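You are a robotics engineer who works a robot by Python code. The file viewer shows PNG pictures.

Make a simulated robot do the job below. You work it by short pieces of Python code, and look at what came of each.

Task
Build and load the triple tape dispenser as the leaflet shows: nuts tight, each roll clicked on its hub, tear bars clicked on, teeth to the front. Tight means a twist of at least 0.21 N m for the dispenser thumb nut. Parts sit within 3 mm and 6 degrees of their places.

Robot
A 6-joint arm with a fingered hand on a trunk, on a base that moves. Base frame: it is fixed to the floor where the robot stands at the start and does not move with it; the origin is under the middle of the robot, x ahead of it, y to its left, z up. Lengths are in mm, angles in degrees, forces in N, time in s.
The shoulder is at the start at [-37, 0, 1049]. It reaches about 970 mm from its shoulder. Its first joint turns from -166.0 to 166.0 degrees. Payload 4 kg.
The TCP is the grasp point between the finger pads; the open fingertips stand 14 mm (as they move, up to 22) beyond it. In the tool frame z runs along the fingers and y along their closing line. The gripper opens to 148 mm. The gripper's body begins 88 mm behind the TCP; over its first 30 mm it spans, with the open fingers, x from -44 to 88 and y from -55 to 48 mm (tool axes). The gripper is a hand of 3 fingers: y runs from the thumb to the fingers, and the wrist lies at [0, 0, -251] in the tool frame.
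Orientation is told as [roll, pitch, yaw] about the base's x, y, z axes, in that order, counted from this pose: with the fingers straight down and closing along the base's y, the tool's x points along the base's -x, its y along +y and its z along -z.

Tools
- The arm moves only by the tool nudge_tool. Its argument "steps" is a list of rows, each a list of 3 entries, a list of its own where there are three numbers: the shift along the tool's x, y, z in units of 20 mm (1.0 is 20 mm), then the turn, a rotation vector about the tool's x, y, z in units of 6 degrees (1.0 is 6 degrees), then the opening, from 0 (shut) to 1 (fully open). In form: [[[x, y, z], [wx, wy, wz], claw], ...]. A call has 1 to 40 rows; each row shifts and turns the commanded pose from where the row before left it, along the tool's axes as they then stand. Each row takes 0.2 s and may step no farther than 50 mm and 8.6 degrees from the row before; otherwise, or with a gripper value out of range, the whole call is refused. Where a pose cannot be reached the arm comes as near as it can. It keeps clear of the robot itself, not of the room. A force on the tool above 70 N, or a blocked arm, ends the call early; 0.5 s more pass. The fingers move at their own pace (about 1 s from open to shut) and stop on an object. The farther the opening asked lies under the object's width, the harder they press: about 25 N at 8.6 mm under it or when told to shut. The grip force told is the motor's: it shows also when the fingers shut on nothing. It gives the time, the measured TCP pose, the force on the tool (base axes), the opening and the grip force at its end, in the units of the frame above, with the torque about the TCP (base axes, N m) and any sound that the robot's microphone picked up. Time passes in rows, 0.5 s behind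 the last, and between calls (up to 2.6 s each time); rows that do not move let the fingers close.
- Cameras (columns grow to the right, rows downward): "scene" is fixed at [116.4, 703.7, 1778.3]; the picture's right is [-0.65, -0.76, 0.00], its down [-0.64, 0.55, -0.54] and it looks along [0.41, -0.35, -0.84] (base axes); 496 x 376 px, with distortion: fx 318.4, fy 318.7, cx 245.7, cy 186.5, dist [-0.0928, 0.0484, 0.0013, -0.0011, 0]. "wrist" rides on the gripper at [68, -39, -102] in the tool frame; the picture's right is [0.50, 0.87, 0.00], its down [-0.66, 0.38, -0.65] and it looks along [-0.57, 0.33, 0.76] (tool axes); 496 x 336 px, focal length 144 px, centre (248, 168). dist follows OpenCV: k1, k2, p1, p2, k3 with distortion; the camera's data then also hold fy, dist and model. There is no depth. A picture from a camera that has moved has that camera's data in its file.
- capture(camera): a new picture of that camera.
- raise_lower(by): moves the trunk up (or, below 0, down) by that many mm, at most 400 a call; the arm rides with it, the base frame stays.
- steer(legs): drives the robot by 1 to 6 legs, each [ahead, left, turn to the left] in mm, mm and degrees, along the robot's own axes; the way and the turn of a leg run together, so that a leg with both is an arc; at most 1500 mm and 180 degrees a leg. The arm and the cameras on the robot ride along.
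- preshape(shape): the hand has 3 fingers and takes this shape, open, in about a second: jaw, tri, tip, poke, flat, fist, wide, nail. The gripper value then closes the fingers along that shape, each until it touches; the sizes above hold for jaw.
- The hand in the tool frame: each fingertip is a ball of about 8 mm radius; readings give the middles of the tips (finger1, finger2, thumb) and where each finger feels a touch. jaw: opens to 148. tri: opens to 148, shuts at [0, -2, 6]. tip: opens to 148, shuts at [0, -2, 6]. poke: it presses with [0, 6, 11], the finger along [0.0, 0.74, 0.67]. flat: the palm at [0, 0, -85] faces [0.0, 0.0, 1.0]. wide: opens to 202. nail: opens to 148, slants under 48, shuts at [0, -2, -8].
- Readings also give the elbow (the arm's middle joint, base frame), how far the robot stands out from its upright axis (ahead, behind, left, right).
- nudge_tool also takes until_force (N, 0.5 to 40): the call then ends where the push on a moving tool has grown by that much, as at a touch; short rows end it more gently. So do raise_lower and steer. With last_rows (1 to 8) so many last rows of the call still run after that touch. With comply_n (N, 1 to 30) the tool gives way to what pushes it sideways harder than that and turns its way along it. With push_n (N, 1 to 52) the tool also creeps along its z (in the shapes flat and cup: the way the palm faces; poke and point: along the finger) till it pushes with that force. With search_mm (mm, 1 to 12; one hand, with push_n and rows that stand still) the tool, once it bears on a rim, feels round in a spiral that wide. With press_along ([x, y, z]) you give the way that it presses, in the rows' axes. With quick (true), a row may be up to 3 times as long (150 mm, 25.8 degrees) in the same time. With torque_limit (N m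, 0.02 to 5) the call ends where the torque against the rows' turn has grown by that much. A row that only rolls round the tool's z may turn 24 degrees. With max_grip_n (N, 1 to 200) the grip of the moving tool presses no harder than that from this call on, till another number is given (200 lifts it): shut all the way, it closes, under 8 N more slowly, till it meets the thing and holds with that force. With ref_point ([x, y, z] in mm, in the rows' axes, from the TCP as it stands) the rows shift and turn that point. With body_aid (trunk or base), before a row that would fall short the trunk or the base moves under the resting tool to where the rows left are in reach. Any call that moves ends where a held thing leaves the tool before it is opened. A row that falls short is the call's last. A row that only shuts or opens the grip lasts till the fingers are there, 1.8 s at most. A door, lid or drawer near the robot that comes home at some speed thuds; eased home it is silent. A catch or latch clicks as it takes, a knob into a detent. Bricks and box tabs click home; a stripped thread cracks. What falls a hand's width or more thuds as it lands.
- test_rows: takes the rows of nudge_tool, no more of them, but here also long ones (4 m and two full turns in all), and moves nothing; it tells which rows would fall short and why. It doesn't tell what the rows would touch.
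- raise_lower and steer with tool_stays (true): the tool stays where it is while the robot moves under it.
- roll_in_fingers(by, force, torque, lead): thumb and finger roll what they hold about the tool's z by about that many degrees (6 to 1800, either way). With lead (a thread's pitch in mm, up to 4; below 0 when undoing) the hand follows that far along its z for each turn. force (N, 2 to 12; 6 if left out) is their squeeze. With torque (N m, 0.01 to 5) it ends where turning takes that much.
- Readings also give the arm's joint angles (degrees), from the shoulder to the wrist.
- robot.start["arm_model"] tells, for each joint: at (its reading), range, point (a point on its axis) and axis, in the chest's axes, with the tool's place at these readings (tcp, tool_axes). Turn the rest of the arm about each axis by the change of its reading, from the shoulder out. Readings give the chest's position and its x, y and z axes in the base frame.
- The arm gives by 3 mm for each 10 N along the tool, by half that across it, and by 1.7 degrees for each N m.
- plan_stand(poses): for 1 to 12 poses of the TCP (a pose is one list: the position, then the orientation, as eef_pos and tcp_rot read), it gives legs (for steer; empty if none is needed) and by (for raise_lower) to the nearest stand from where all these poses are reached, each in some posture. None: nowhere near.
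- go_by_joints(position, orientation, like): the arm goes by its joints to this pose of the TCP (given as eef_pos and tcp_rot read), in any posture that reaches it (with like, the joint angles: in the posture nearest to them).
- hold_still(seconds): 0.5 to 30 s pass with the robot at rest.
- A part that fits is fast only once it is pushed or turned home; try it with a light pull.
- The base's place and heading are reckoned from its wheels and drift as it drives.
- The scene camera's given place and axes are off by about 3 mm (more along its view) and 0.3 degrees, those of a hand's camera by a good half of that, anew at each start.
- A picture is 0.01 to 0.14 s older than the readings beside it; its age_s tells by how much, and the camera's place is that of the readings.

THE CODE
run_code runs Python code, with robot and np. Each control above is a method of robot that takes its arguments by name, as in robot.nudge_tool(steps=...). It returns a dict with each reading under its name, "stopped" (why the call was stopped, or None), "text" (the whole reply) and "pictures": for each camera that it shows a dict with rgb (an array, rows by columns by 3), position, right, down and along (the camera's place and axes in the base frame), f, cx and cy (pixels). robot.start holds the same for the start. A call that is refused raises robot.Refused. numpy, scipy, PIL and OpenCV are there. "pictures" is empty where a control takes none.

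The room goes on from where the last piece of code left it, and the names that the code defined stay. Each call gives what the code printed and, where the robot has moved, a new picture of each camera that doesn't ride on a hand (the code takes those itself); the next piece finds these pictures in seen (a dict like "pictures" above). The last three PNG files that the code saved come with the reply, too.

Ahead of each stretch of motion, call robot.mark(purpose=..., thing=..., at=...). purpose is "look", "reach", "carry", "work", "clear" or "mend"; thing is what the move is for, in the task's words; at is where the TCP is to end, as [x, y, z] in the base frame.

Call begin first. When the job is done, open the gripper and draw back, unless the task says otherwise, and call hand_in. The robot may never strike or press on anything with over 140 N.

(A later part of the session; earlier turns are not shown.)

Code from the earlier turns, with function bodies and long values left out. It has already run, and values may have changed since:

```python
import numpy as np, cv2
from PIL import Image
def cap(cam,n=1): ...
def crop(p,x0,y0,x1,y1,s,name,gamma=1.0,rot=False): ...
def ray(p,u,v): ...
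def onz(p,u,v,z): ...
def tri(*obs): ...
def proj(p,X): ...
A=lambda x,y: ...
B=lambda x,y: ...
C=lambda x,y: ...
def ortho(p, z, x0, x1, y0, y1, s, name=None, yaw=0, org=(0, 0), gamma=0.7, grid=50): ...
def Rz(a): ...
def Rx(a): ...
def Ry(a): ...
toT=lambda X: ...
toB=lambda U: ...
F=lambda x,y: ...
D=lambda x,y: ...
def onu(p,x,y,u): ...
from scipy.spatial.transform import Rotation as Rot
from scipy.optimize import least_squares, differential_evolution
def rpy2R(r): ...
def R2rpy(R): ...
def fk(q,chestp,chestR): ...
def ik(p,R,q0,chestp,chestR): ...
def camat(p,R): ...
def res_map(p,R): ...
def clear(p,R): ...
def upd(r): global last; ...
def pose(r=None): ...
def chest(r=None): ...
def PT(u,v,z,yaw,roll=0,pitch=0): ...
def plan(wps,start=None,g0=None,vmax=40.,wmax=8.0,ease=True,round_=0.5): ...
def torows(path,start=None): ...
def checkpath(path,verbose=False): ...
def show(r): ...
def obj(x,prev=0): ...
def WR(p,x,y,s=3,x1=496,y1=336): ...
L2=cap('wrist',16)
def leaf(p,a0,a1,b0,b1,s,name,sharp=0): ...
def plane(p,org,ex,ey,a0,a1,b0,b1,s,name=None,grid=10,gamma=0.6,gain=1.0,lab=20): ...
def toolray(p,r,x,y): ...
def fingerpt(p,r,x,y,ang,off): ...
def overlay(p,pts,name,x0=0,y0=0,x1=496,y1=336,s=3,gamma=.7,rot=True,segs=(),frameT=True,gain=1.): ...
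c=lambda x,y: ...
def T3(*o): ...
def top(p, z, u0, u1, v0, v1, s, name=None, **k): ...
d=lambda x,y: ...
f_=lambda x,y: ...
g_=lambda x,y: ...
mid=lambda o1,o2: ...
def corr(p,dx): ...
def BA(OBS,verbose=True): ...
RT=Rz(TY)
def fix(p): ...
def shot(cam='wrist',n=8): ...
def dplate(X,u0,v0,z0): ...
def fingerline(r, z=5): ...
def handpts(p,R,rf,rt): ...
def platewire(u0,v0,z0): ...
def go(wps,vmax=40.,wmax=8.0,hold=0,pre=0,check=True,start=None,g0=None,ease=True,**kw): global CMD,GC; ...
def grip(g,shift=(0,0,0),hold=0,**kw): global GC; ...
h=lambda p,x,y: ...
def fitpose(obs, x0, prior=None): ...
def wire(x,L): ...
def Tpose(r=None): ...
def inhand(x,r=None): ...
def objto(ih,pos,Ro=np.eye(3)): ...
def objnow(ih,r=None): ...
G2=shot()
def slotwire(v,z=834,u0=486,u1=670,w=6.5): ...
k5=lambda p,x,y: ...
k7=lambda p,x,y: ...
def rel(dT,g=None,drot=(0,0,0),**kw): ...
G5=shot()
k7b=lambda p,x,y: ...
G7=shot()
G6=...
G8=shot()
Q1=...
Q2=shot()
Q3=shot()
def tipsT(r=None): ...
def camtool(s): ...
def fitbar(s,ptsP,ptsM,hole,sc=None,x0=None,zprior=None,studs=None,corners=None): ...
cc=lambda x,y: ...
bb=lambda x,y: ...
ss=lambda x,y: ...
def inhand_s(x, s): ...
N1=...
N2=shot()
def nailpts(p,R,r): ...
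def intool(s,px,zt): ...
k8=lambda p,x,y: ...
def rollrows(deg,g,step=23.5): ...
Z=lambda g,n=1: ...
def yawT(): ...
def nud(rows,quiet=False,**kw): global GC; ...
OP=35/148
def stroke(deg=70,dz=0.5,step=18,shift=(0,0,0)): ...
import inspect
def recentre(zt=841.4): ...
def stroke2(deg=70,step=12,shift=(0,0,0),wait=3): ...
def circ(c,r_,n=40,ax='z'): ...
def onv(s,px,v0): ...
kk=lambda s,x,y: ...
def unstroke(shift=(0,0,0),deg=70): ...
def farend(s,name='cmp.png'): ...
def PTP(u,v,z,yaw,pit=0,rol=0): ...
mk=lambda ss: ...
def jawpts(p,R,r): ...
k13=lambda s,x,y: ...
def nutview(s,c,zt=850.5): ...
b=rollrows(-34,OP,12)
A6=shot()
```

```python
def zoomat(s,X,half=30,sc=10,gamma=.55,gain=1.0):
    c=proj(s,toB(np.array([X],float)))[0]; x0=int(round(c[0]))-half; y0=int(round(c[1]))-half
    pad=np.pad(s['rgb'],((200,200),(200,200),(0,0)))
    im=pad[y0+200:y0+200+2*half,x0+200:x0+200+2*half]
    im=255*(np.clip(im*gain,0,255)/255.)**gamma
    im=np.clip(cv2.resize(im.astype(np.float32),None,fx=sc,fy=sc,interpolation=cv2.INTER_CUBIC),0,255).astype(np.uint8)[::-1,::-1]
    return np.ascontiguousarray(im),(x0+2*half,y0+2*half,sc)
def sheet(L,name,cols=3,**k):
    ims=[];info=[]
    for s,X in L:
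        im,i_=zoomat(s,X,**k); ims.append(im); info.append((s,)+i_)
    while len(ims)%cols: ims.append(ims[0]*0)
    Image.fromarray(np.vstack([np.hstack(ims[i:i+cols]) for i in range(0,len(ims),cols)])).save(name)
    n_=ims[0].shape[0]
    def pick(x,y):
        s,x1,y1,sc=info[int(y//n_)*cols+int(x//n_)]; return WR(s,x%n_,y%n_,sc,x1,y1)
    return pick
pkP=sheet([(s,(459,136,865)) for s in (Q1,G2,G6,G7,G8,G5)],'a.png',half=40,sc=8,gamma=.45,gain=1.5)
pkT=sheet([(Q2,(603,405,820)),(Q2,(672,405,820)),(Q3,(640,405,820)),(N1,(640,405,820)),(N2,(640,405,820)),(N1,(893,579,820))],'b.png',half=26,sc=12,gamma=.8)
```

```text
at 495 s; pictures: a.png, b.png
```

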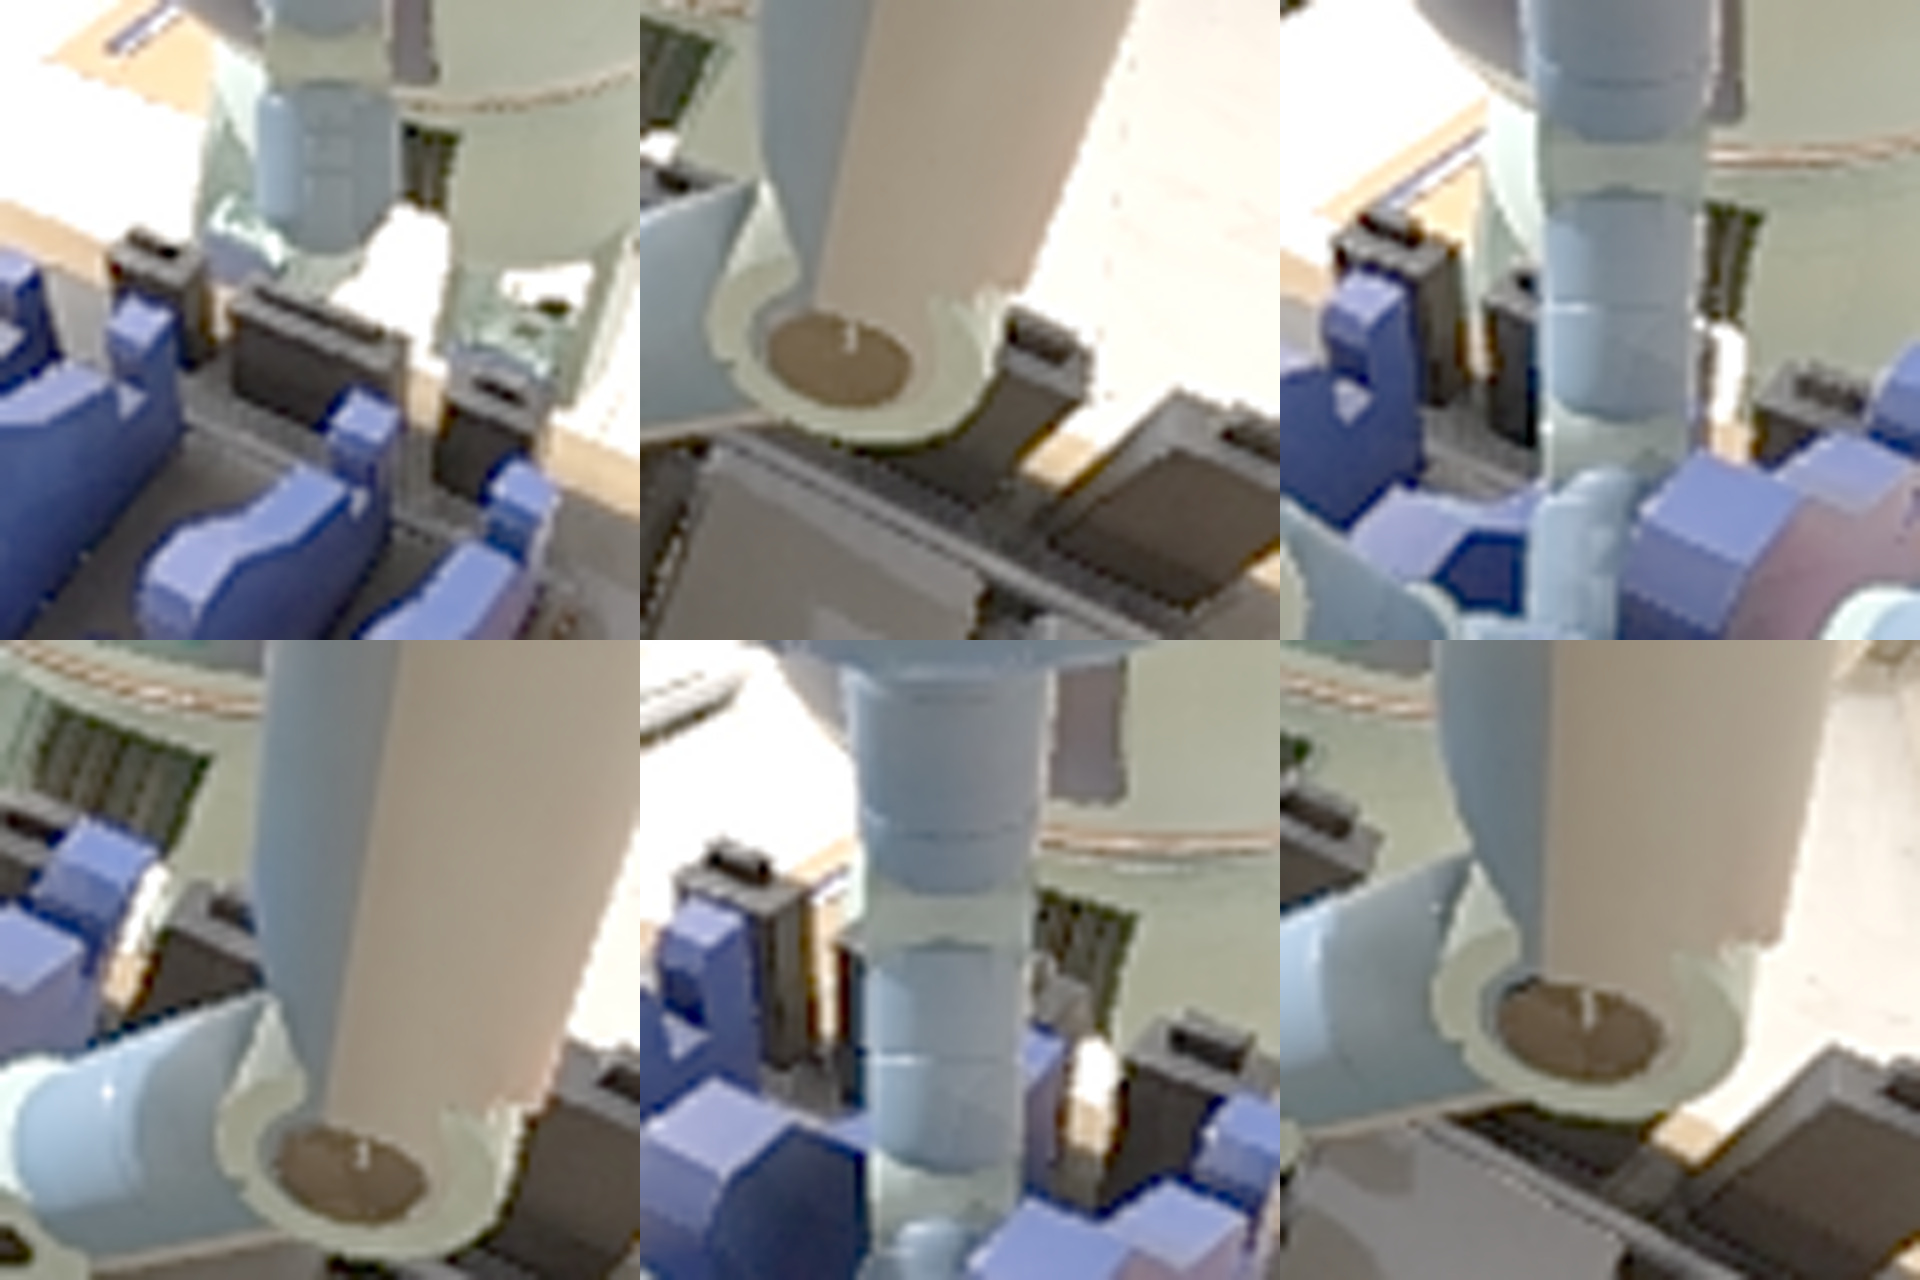

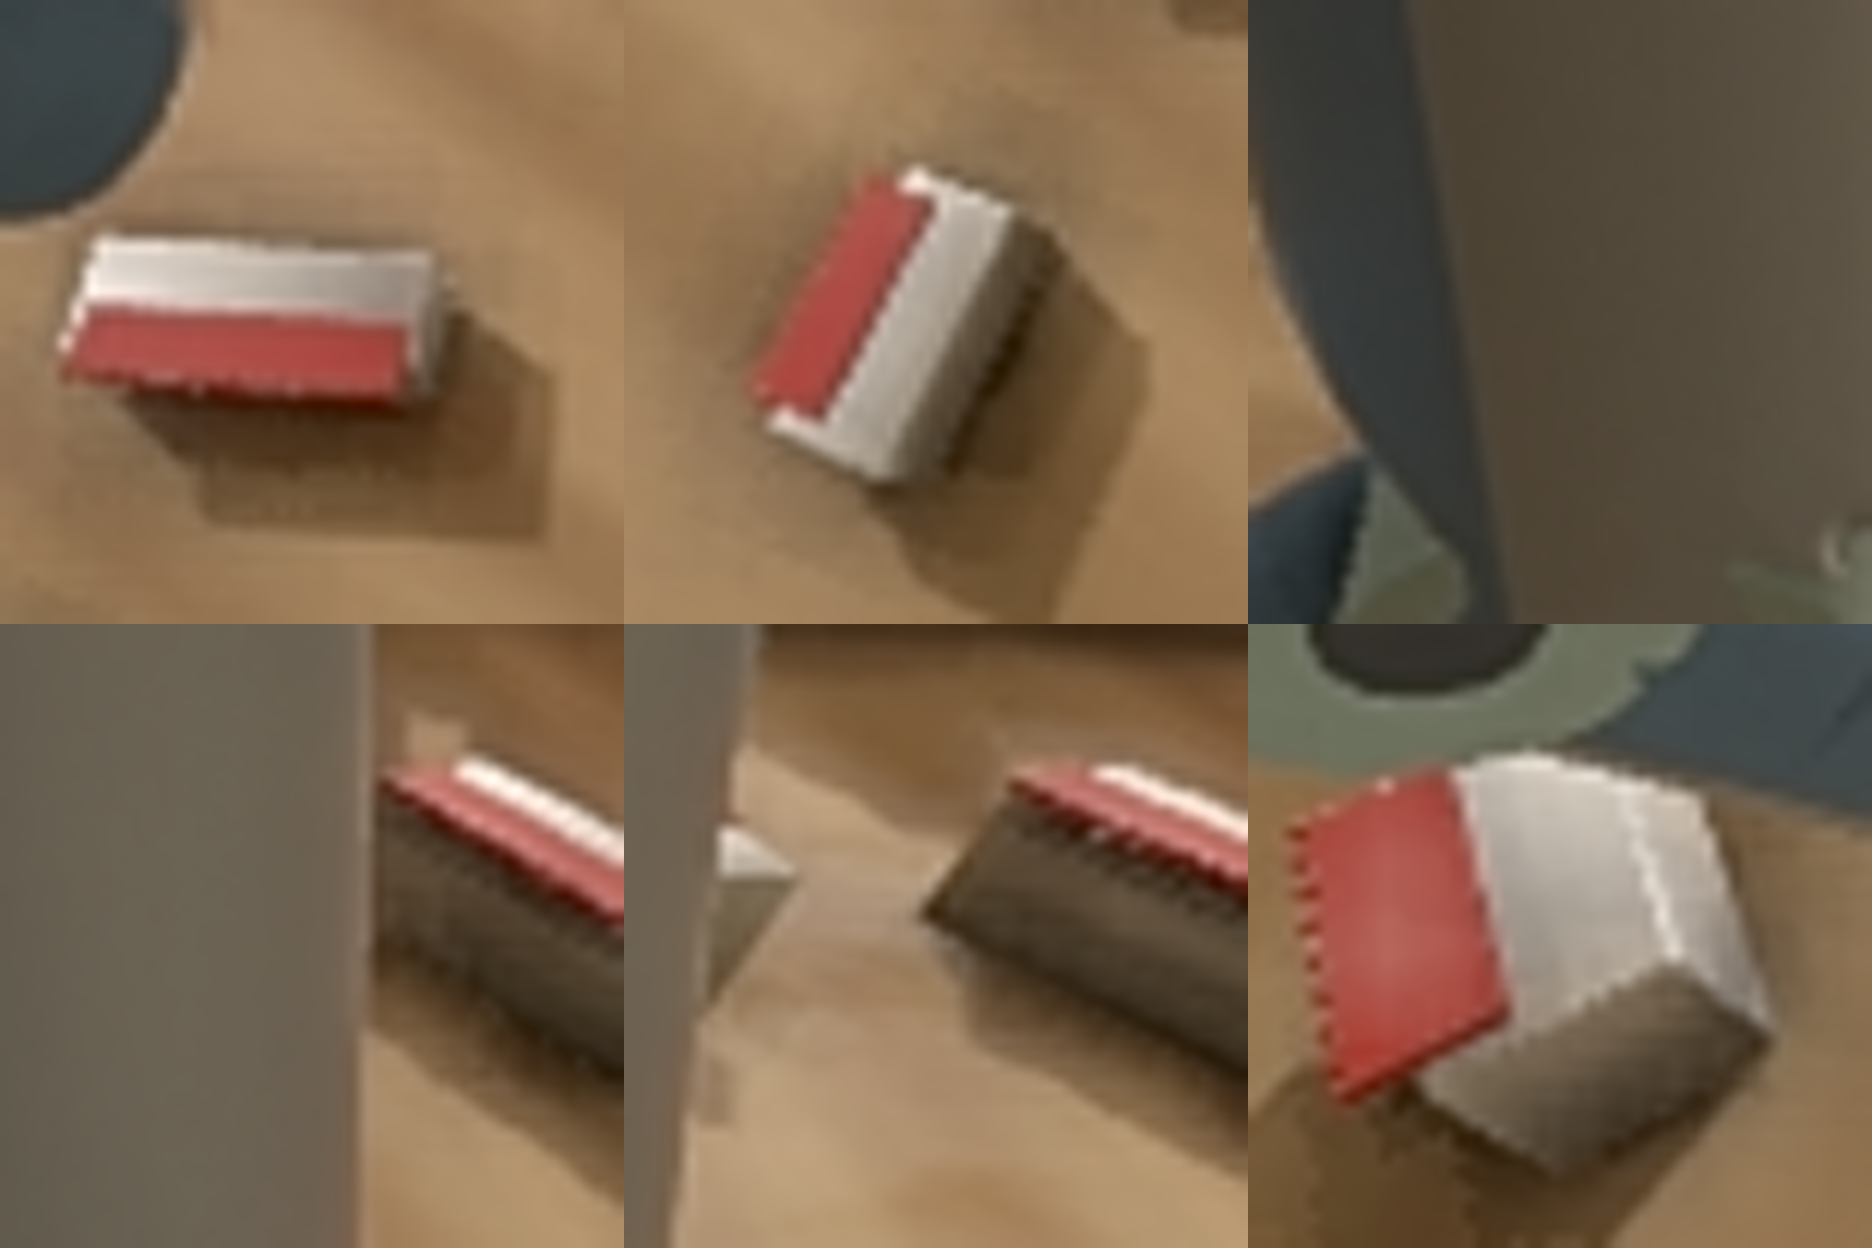

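```python
def T_on(px,z): return toT(onz(*px,z))
B=[T_on(pkT(*q),809) for q in ((1775,1035),(1558,1180),(1700,800))]
print(B,np.linalg.norm(B[0]-B[1]),np.linalg.norm(B[0]-B[2]))
for z_ in (823,825,827,829):
    print(z_,[T_on(pkT(*q),z_).round(1).tolist() for q in ((1675,962),(1410,1075),(1618,775))])
print([T_on(pkT(*q),827).round(1).tolist() for q in ((1505,1005),(1450,770),(1335,1095),(1290,830))])
print('wide',[T_on(pkT(*q),826).round(1).tolist() for q in ((96,236),(432,254),(58,345),(420,365),(62,378),(402,398))])
print('narrow',[T_on(pkT(*q),826).round(1).tolist() for q in ((912,165),(1015,207),(765,425),(885,478),(872,175),(752,395))], T_on(pkT(1062,255),809))
print('posts')
for s_,qs in (('Q1',((232,305),(385,372),(405,338),(252,275))),('Q1L',((442,395),(522,428),(545,400),(462,368))),('G2',((1178,392),(1165,418))),('G8R',((680,880),(765,912),(805,885))),('G8L',((1128,1055),(1150,1030),(1228,1100)))):
    for z_ in (862,865,868): print(s_,z_,[T_on(pkP(*q),z_).round(1).tolist() for q in qs])
```

```text
[array([880.1, 580. , 809. ]), array([889.4, 592.6, 809. ]), array([897.9, 562.8, 809. ])] 15.672413087856732 24.725774909384835
823 [[880.5, 580.5, 823.0], [893.1, 590.9, 823.0], [893.9, 567.8, 823.0]]
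825 [[878.9, 581.1, 825.0], [891.4, 591.4, 825.0], [892.1, 568.7, 825.0]]
827 [[877.4, 581.7, 827.0], [889.6, 591.8, 827.0], [890.3, 569.5, 827.0]]
829 [[875.9, 582.4, 829.0], [887.9, 592.3, 829.0], [888.6, 570.4, 829.0]]
[[886.7, 586.5, 827.0], [902.7, 571.4, 827.0], [893.5, 593.8, 827.0], [910.6, 577.8, 827.0]]
wide [[611.9, 373.0, 826.0], [588.9, 418.2, 826.0], [626.2, 379.5, 826.0], [602.3, 426.2, 826.0], [629.1, 383.2, 826.0], [607.1, 426.7, 826.0]]
narrow [[661.9, 394.3, 826.0], [658.6, 409.3, 826.0], [689.4, 399.6, 826.0], [685.7, 415.8, 826.0], [665.2, 390.7, 826.0], [688.3, 395.9, 826.0]] [660.3 412.3 809. ]
posts
Q1 862 [[464.8, 112.7, 862.0], [465.4, 161.0, 862.0], [451.9, 159.8, 862.0], [451.9, 110.9, 862.0]]
Q1 865 [[467.2, 114.5, 865.0], [467.8, 162.2, 865.0], [454.5, 161.0, 865.0], [454.5, 112.8, 865.0]]
Q1 868 [[469.6, 116.3, 868.0], [470.3, 163.4, 868.0], [457.1, 162.2, 868.0], [457.1, 114.6, 868.0]]
Q1L 862 [[465.1, 177.4, 862.0], [464.8, 199.7, 862.0], [453.3, 201.0, 862.0], [454.0, 177.8, 862.0]]
Q1L 865 [[467.5, 178.4, 865.0], [467.2, 200.4, 865.0], [455.9, 201.7, 865.0], [456.6, 178.7, 865.0]]
Q1L 868 [[469.9, 179.4, 868.0], [469.6, 201.0, 868.0], [458.5, 202.3, 868.0], [459.2, 179.7, 868.0]]
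G2 862 [[448.9, 176.7, 862.0], [457.2, 174.8, 862.0]]
G2 865 [[452.6, 175.0, 865.0], [460.8, 173.1, 865.0]]
G2 868 [[456.4, 173.2, 868.0], [464.3, 171.4, 868.0]]
G8R 862 [[465.0, 71.3, 862.0], [464.4, 93.8, 862.0], [450.9, 93.6, 862.0]]
G8R 865 [[469.0, 75.5, 865.0], [468.5, 97.4, 865.0], [455.2, 97.2, 865.0]]
G8R 868 [[473.0, 79.6, 868.0], [472.5, 101.0, 868.0], [459.6, 100.8, 868.0]]
G8L 862 [[464.2, 177.8, 862.0], [454.8, 177.5, 862.0], [465.7, 198.4, 862.0]]
G8L 865 [[468.3, 179.4, 865.0], [459.1, 179.1, 865.0], [469.7, 199.5, 865.0]]
G8L 868 [[472.3, 181.0, 868.0], [463.3, 180.7, 868.0], [473.7, 200.6, 868.0]]
at 495 s; pictures: none, as the robot has not moved
```

```python
robot.mark(purpose='clear',thing='first thumb nut',at=toB([652,255,885]).tolist())
r=grip(38/148,hold=1)
assert 'touch' not in r['text']
ax=np.array([np.cos(np.radians(117)),np.sin(np.radians(117))]); g_=np.array([606.3,395.5])+8*ax
robot.mark(purpose='reach',thing='wide tear bar',at=toB([*g_,826]).tolist())
r=go([PTP(652.5,251,878,-145),PTP(645,300,895,-148)+(44/148,),PTP(g_[0]+4,g_[1]-8,878,-153)+(48/148,),PTP(*g_,852,-153)+(48/148,)],vmax=36,hold=1)
C1=shot(); crop(C1,170,80,330,220,8,'w.png',.8,True)
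```

```text
t 496.8 T: [651.5 248.8 855.4] rpyT [  -0.1    0.1 -146.1] F [ 0.7 -1.   2.3] M [-0.07, -0.02, -0.01] w 39.1 ff 0.2 q [1.0, 38.3, 0.0, 111.8, 0.5, 24.7, 52.0]
    mean force: [0.39, -0.36, 0.08]
    fingertips: [[23.0, 13.9, 6.4], [-24.0, 13.6, 5.5], [-0.2, -27.0, 6.4]]
    touch: [-, [-21.8, 14.9, 14.9], -]
    joints allow a turn about the tool's z of: [120.0, -220.0]
    stops so far: 1
Traceback (most recent call last):
  File "code126", line 4, in <module>
    assert 'touch' not in r['text']
           ^^^^^^^^^^^^^^^^^^^^^^^^
AssertionError
at 497 s; pictures: scene
```

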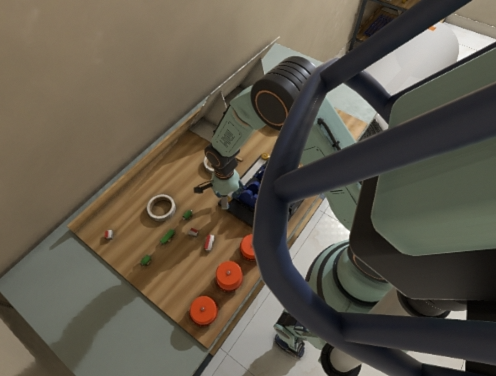

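```python
ax=np.array([np.cos(np.radians(117)),np.sin(np.radians(117))]); g_=np.array([606.3,395.5])+8*ax
robot.mark(purpose='reach',thing='wide tear bar',at=toB([*g_,826]).tolist())
r=go([PTP(652,250,880,-146),PTP(645,300,897,-148)+(44/148,),PTP(g_[0]+4,g_[1]-8,878,-153)+(48/148,),PTP(*g_,852,-153)+(48/148,)],vmax=34,hold=1)
C1=shot(); crop(C1,170,80,330,220,8,'w.png',.8,True)
```

```text
rows 8 ik err 0.0 qmin [-19.3  32.  112.   -4.8  20.5  52.4] qmax [  0.9  36.8 118.1   0.3  28.8  84.2]
t 498.9 T: [603.7 404.2 851.8] rpyT [  -0.1   -0.1 -152.7] F [ 0.1 -0.   0.2] M [0.0, -0.03, -0.02] w 46.9 ff 0.1 q [-19.4, 36.9, 0.0, 117.7, -4.6, 20.7, 83.7]
    fingertips: [[26.7, 15.8, 6.1], [-27.0, 15.4, 5.1], [0.2, -31.1, 5.7]]
    joints allow a turn about the tool's z of: [90.0, -250.0]
    stops so far: 1
at 499 s; pictures: scene, w.png
```

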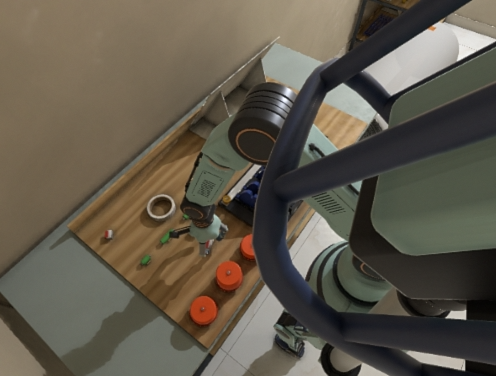

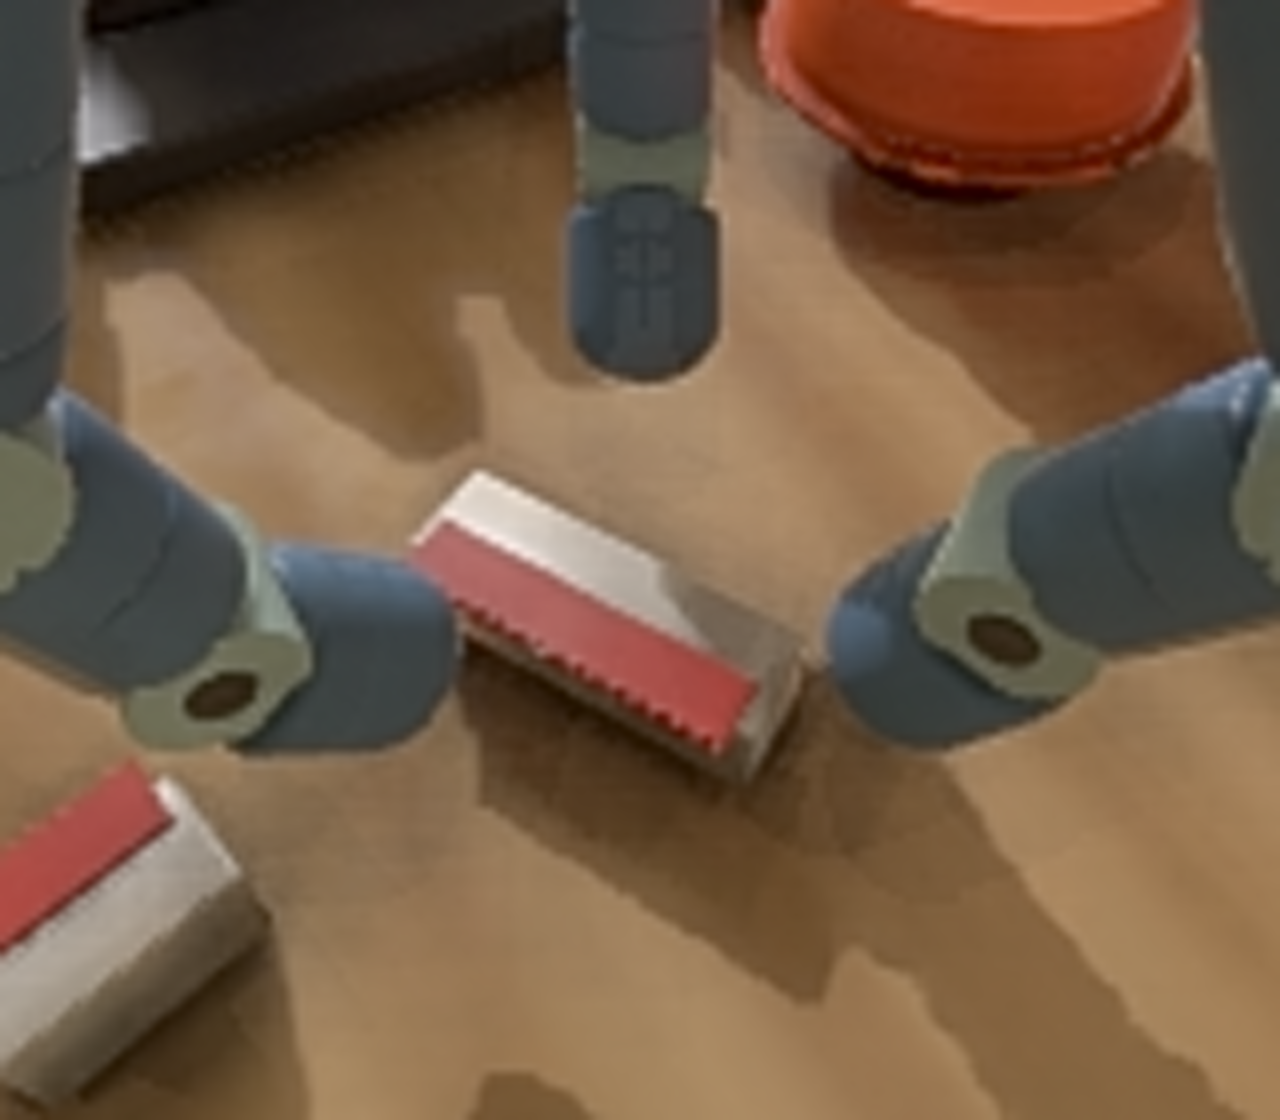

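```python
def tbpts(L,W=16,H=15,b0=0.5,b1=11.5,bl=2,bt=1.2):
    d={}
    for nx,x in (('b',-W/2),('f',W/2)):
        for ny,y in (('-',-L/2),('+',L/2)):
            d['T'+nx+ny]=(x,y,H); d['B'+nx+ny]=(x,y,0)
    for nx,x in (('b',b0),('f',b1)):
        for ny,y in (('-',-L/2+bl),('+',L/2-bl)): d['R'+nx+ny]=(x,y,H+bt)
    return d
ob=[('Tb-',(480,470)),('Tb+',(808,640)),('Bf+',(745,783)),('Rb-',(445,520)),('Rb+',(757,686)),('Rf+',(722,752)),('Tf-',(412,543))]
ob2=[('Tb-',(1675,962)),('Tf-',(1410,1075)),('Tb+',(1618,775)),('Bb-',(1775,1035)),('Bf-',(1558,1180)),('Bb+',(1700,800)),('Rb-',(1505,1005)),('Rb+',(1450,770)),('Rf-',(1335,1095)),('Rf+',(1290,830))]
ob2=[(k[:2]+{'-':'+','+':'-'}[k[2]],q) for k,q in ob2]
def res(x):
    out=[]
    for (u_,v_,a_,L_),obs,pk_ in (((x[0],x[1],x[2],x[3]),ob,lambda *q:k8(C1,*q)),((x[4],x[5],x[6],x[7]),ob2,pkT)):
        M=tbpts(L_,*x[8:13])
        for k,q in obs:
            s,px,py=pk_(*q); X=np.array([u_,v_,809])+Rz(a_)@np.array(M[k]); out+=list(proj(s,toB(X[None]))[0]-[px,py])
    return out
o=least_squares(res,[606,395,27,51,891,579,46,27,16,15,.5,11.5,2]); print(o.x.round(1),np.round(o.fun,1)); print(camtool(C1)[0])
```

```text
[605.1 397.9  26.1  51.4 893.7 577.9  45.   23.2  15.4  15.5   2.   11.9
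   0.9] [-0.2 -0.1  0.5  0.5  0.7 -0.3  0.2  0.6 -0.8 -0.1 -0.2 -0.1 -0.1 -0.4
  0.6  0.5 -0.8 -0.5  0.9  4.7  0.4 -0.7  0.8  1.6 -0.4 -1.4  0.2 -0.9
 -0.7 -1.   0.2 -0.4 -1.2 -1.8]
[603.2 404.4 852.8]
at 499 s; pictures: none, as the robot has not moved
```

```python
r=go([PTP(602.3,405.2,836,-153.9),PTP(602.3,405.2,826.5,-153.9)],vmax=12)
r=grip(0,hold=5,max_grip_n=20)
C2=shot(); crop(C2,170,80,330,220,8,'w.png',.8,True)
```

```text
rows 4 ik err 0.0 qmin [-19.5  37.6 117.   -5.6  17.7  84.4] qmax [-19.5  40.4 117.5  -4.8  20.2  86.1]
t 500.2 T: [602.2 405.5 826.7] rpyT [   0.4   -0.1 -153.9] F [-0.8 -0.  -0.4] M [0.02, -0.01, 0.01] w 46.9 ff 0.0 q [-19.7, 40.4, 0.0, 117.4, -7.0, 17.5, 87.7]
    fingertips: [[26.7, 15.8, 6.1], [-27.0, 15.4, 5.1], [0.2, -31.1, 5.7]]
    joints allow a turn about the tool's z of: [80.0, -260.0]
    stops so far: 1
t 502.1 T: [602.4 405.7 827.1] rpyT [   0.4   -0.1 -153.9] F [-0.3  0.5 -0.6] M [0.0, 0.01, -0.02] w 18.8 ff 19.8 q [-19.7, 40.3, 0.0, 117.4, -7.0, 17.5, 87.6]
    mean force: [-0.06, 0.08, 0.1]
    fingertips: [[12.6, 7.3, 4.5], [-12.1, 7.3, 5.2], [-0.3, -14.8, 4.5]]
    touch: [[9.0, 7.7, 4.5], [-8.1, 7.2, 4.4], [0.4, -9.9, 4.6]]
    joints allow a turn about the tool's z of: [80.0, -260.0]
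    stops so far: 1
at 502 s; pictures: scene, w.png
```

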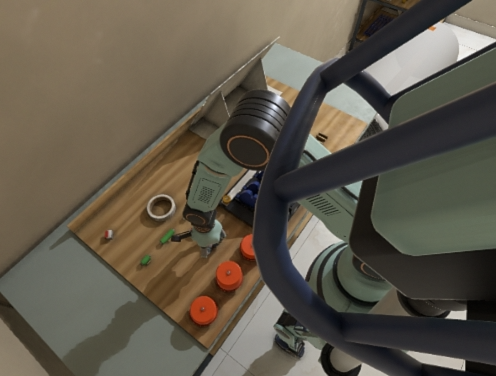

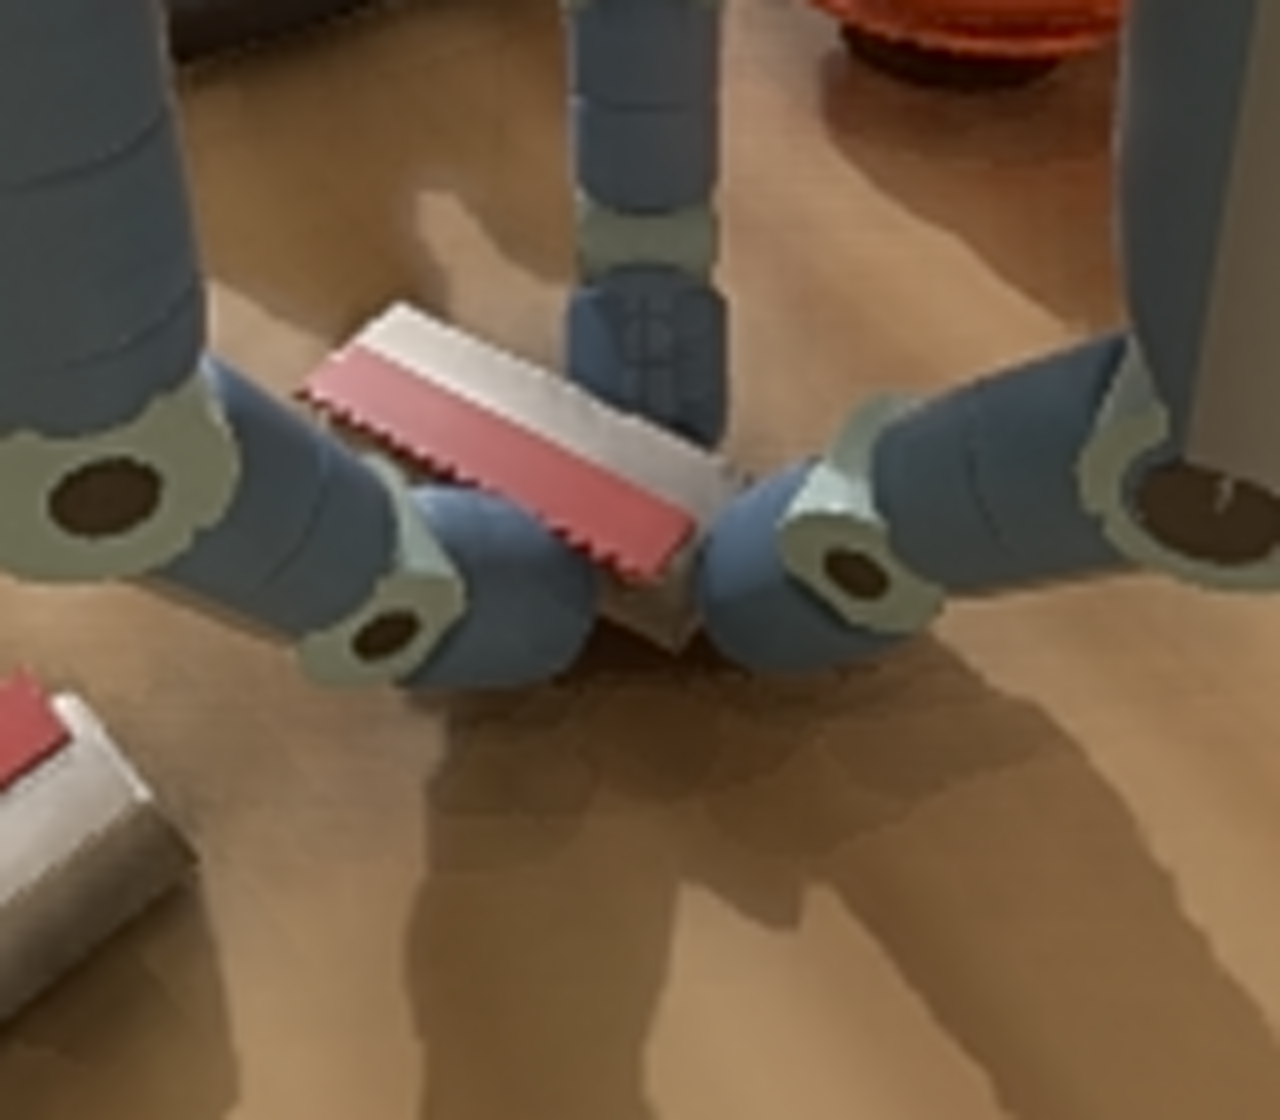

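```python
MW=tbpts(51.4,15.6,15.5,2,11.9,1.0)
ob=[('Tb-',(400,300)),('Tb+',(738,468)),('Bf+',(680,657)),('Rb-',(355,347)),('Rb+',(695,523)),('Rf+',(650,583)),('Rf-',(293,398))]
xw=fitpose([(MW[k],k8(C2,*q)) for k,q in ob],[609,390,809,0,0,26],prior=[10,10,0.7,2,2,10])
def inhand_p(x,s):
    p,R=camtool(s); Ro=Rot.from_rotvec(np.radians(x[3:])).as_matrix(); return R.T@(x[:3]-p),R.T@Ro
IH=inhand_p(xw,C2); print(IH[0],Rot.from_matrix(IH[1]).as_euler('xyz',degrees=True))
hv=objto(IH,[457.7,133.8,892],Rz(180)); print(toT(hv[0]),R2rpy(RT.T@hv[1]))
wps=[PTP(602,405,850,-153.9),PTP(585,350,915,-125),PTP(520,230,945,-62),PTP(468,135,935,-15),hv]
path=plan(wps,g0=0,vmax=35,wmax=8.2); checkpath(path,True)
```

```text
fit [607.16, 388.76, 810.33, 0.11, -0.85, 23.97] sd [0.27, 0.46, 0.49, 0.6, 0.85, 0.39] rms 0.55
[-1.6 16.9 16.8] [-179.6    0.9    2. ]
[456.4 116.7 908.7] [ 0.4 -0.9  2. ]
[602.1 405.2 846.8] [-19.6  37.5 117.7  -5.3  20.   85.9] 0.0
[599.8 398.3 871.6] [-18.9  33.7 119.1  -4.4  22.4  77.1] 0.0
[595.  382.  892.6] [-17.1  30.  121.1  -3.7  24.   66.5] 0.0
[589.  362.3 908.2] [-14.6  26.9 123.2  -3.1  24.9  55.4] 0.0
[583.3 345.3 917.1] [-12.5  24.9 124.9  -2.6  25.3  44.8] 0.0
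[576.9 329.9 923.5] [-10.4  23.2 126.5  -2.2  25.3  34.3] 0.0
[569.4 314.6 929.2] [ -8.3  21.5 128.2  -1.7  25.2  23.7] 0.0
[561.  299.4 934.1] [ -6.1  19.9 129.9  -1.3  25.1  13. ] 0.0
[552.1 284.2 938.3] [ -3.8  18.4 131.6  -0.8  24.9   2.2] 0.0
[542.8 269.  941.5] [ -1.3  17.1 133.2  -0.3  24.6  -8.8] 0.0
[533.5 253.6 943.7] [  1.3  16.  134.7   0.3  24.2 -20. ] 0.0
[524.5 238.  944.8] [  4.1  15.1 136.1   0.9  23.7 -31.4] 0.0
[515.6 222.  944.9] [  7.   14.5 137.2   1.6  23.2 -43. ] 0.0
[506.2 204.5 944.3] [ 10.4  14.1 138.3   2.4  22.6 -55.2] 0.0
[496.5 186.4 943.2] [ 14.   13.9 139.2   3.3  21.9 -67.7] 0.0
[487.  168.7 941.4] [ 17.6  14.  139.8   4.3  21.3 -80.2] 0.0
[478.1 152.5 939. ] [ 20.9  14.3 140.3   5.2  20.7 -92.5] 0.0
[470.3 138.8 936.1] [  23.8   14.8  140.6    6.1   20.  -104.3] 0.0
[463.9 128.3 930. ] [  26.2   15.8  141.     7.9   18.5 -116.5] 0.0
[458.5 119.9 915.8] [  28.2   18.3  141.4   11.5   15.6 -130.2] 0.0
[456.4 116.7 908.7] [  29.    19.6  141.5   13.7   14.2 -136.8] 0.0
rows 21 ik err 0.0 qmin [ -19.6   13.9  117.7   -5.3   14.2 -136.8] qmax [ 29.   37.5 141.5  13.7  25.3  85.9]
at 502 s; pictures: none, as the robot has not moved
```

```python
hv=PTP(456.3,117,909.5,2)
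robot.mark(purpose='carry',thing='wide tear bar onto the middle post',at=toB([456.3,117,879.5]).tolist())
wps[-1]=hv
r=go(wps,vmax=35,wmax=8.2,hold=1)
C3=shot(); crop(C3,170,80,330,220,8,'w.png',.55,True)
```

```text
rows 21 ik err 0.0 qmin [ -19.6   14.   117.7   -5.3   14.9 -132. ] qmax [ 28.3  37.5 141.1   9.5  25.3  85.9]
t 507.0 T: [454.8 116.3 906.8] rpyT [ 0.2 -0.2  1.7] F [0.1 0.3 0.5] M [-0.01, 0.01, 0.0] w 18.6 ff 20.7 q [29.0, 20.1, 0.0, 141.5, 11.5, 14.1, -134.4]
    fingertips: [[12.6, 7.8, 4.4], [-12.4, 7.9, 5.0], [0.2, -13.8, 4.1]]
    touch: [[8.5, 7.8, 5.2], [-8.1, 7.7, 4.5], [0.0, -9.3, 3.9]]
    joints allow a turn about the tool's z of: [310.0, -40.0]
    stops so far: 1
at 507 s; pictures: scene, w.png
```

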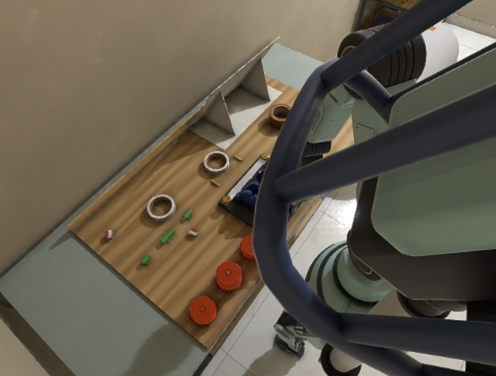

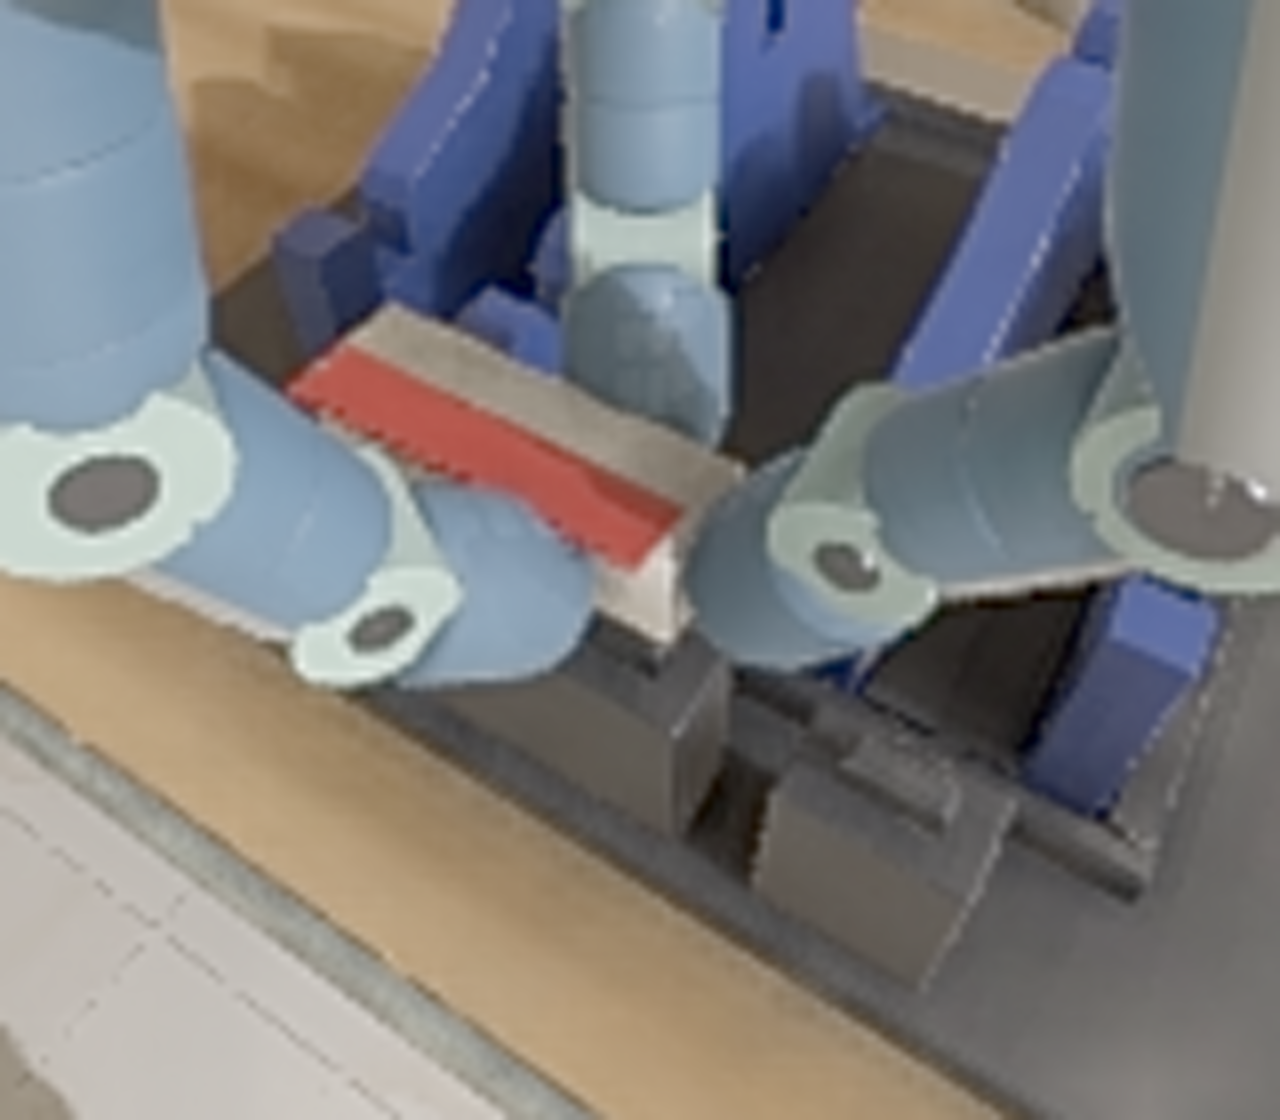

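```python
C3=shot(n=16)
crop(C3,172,90,262,160,18,'a.png',.45,True)
crop(C3,232,130,302,200,18,'b.png',.55,True)
```

```text
at 507 s; pictures: a.png, b.png
```

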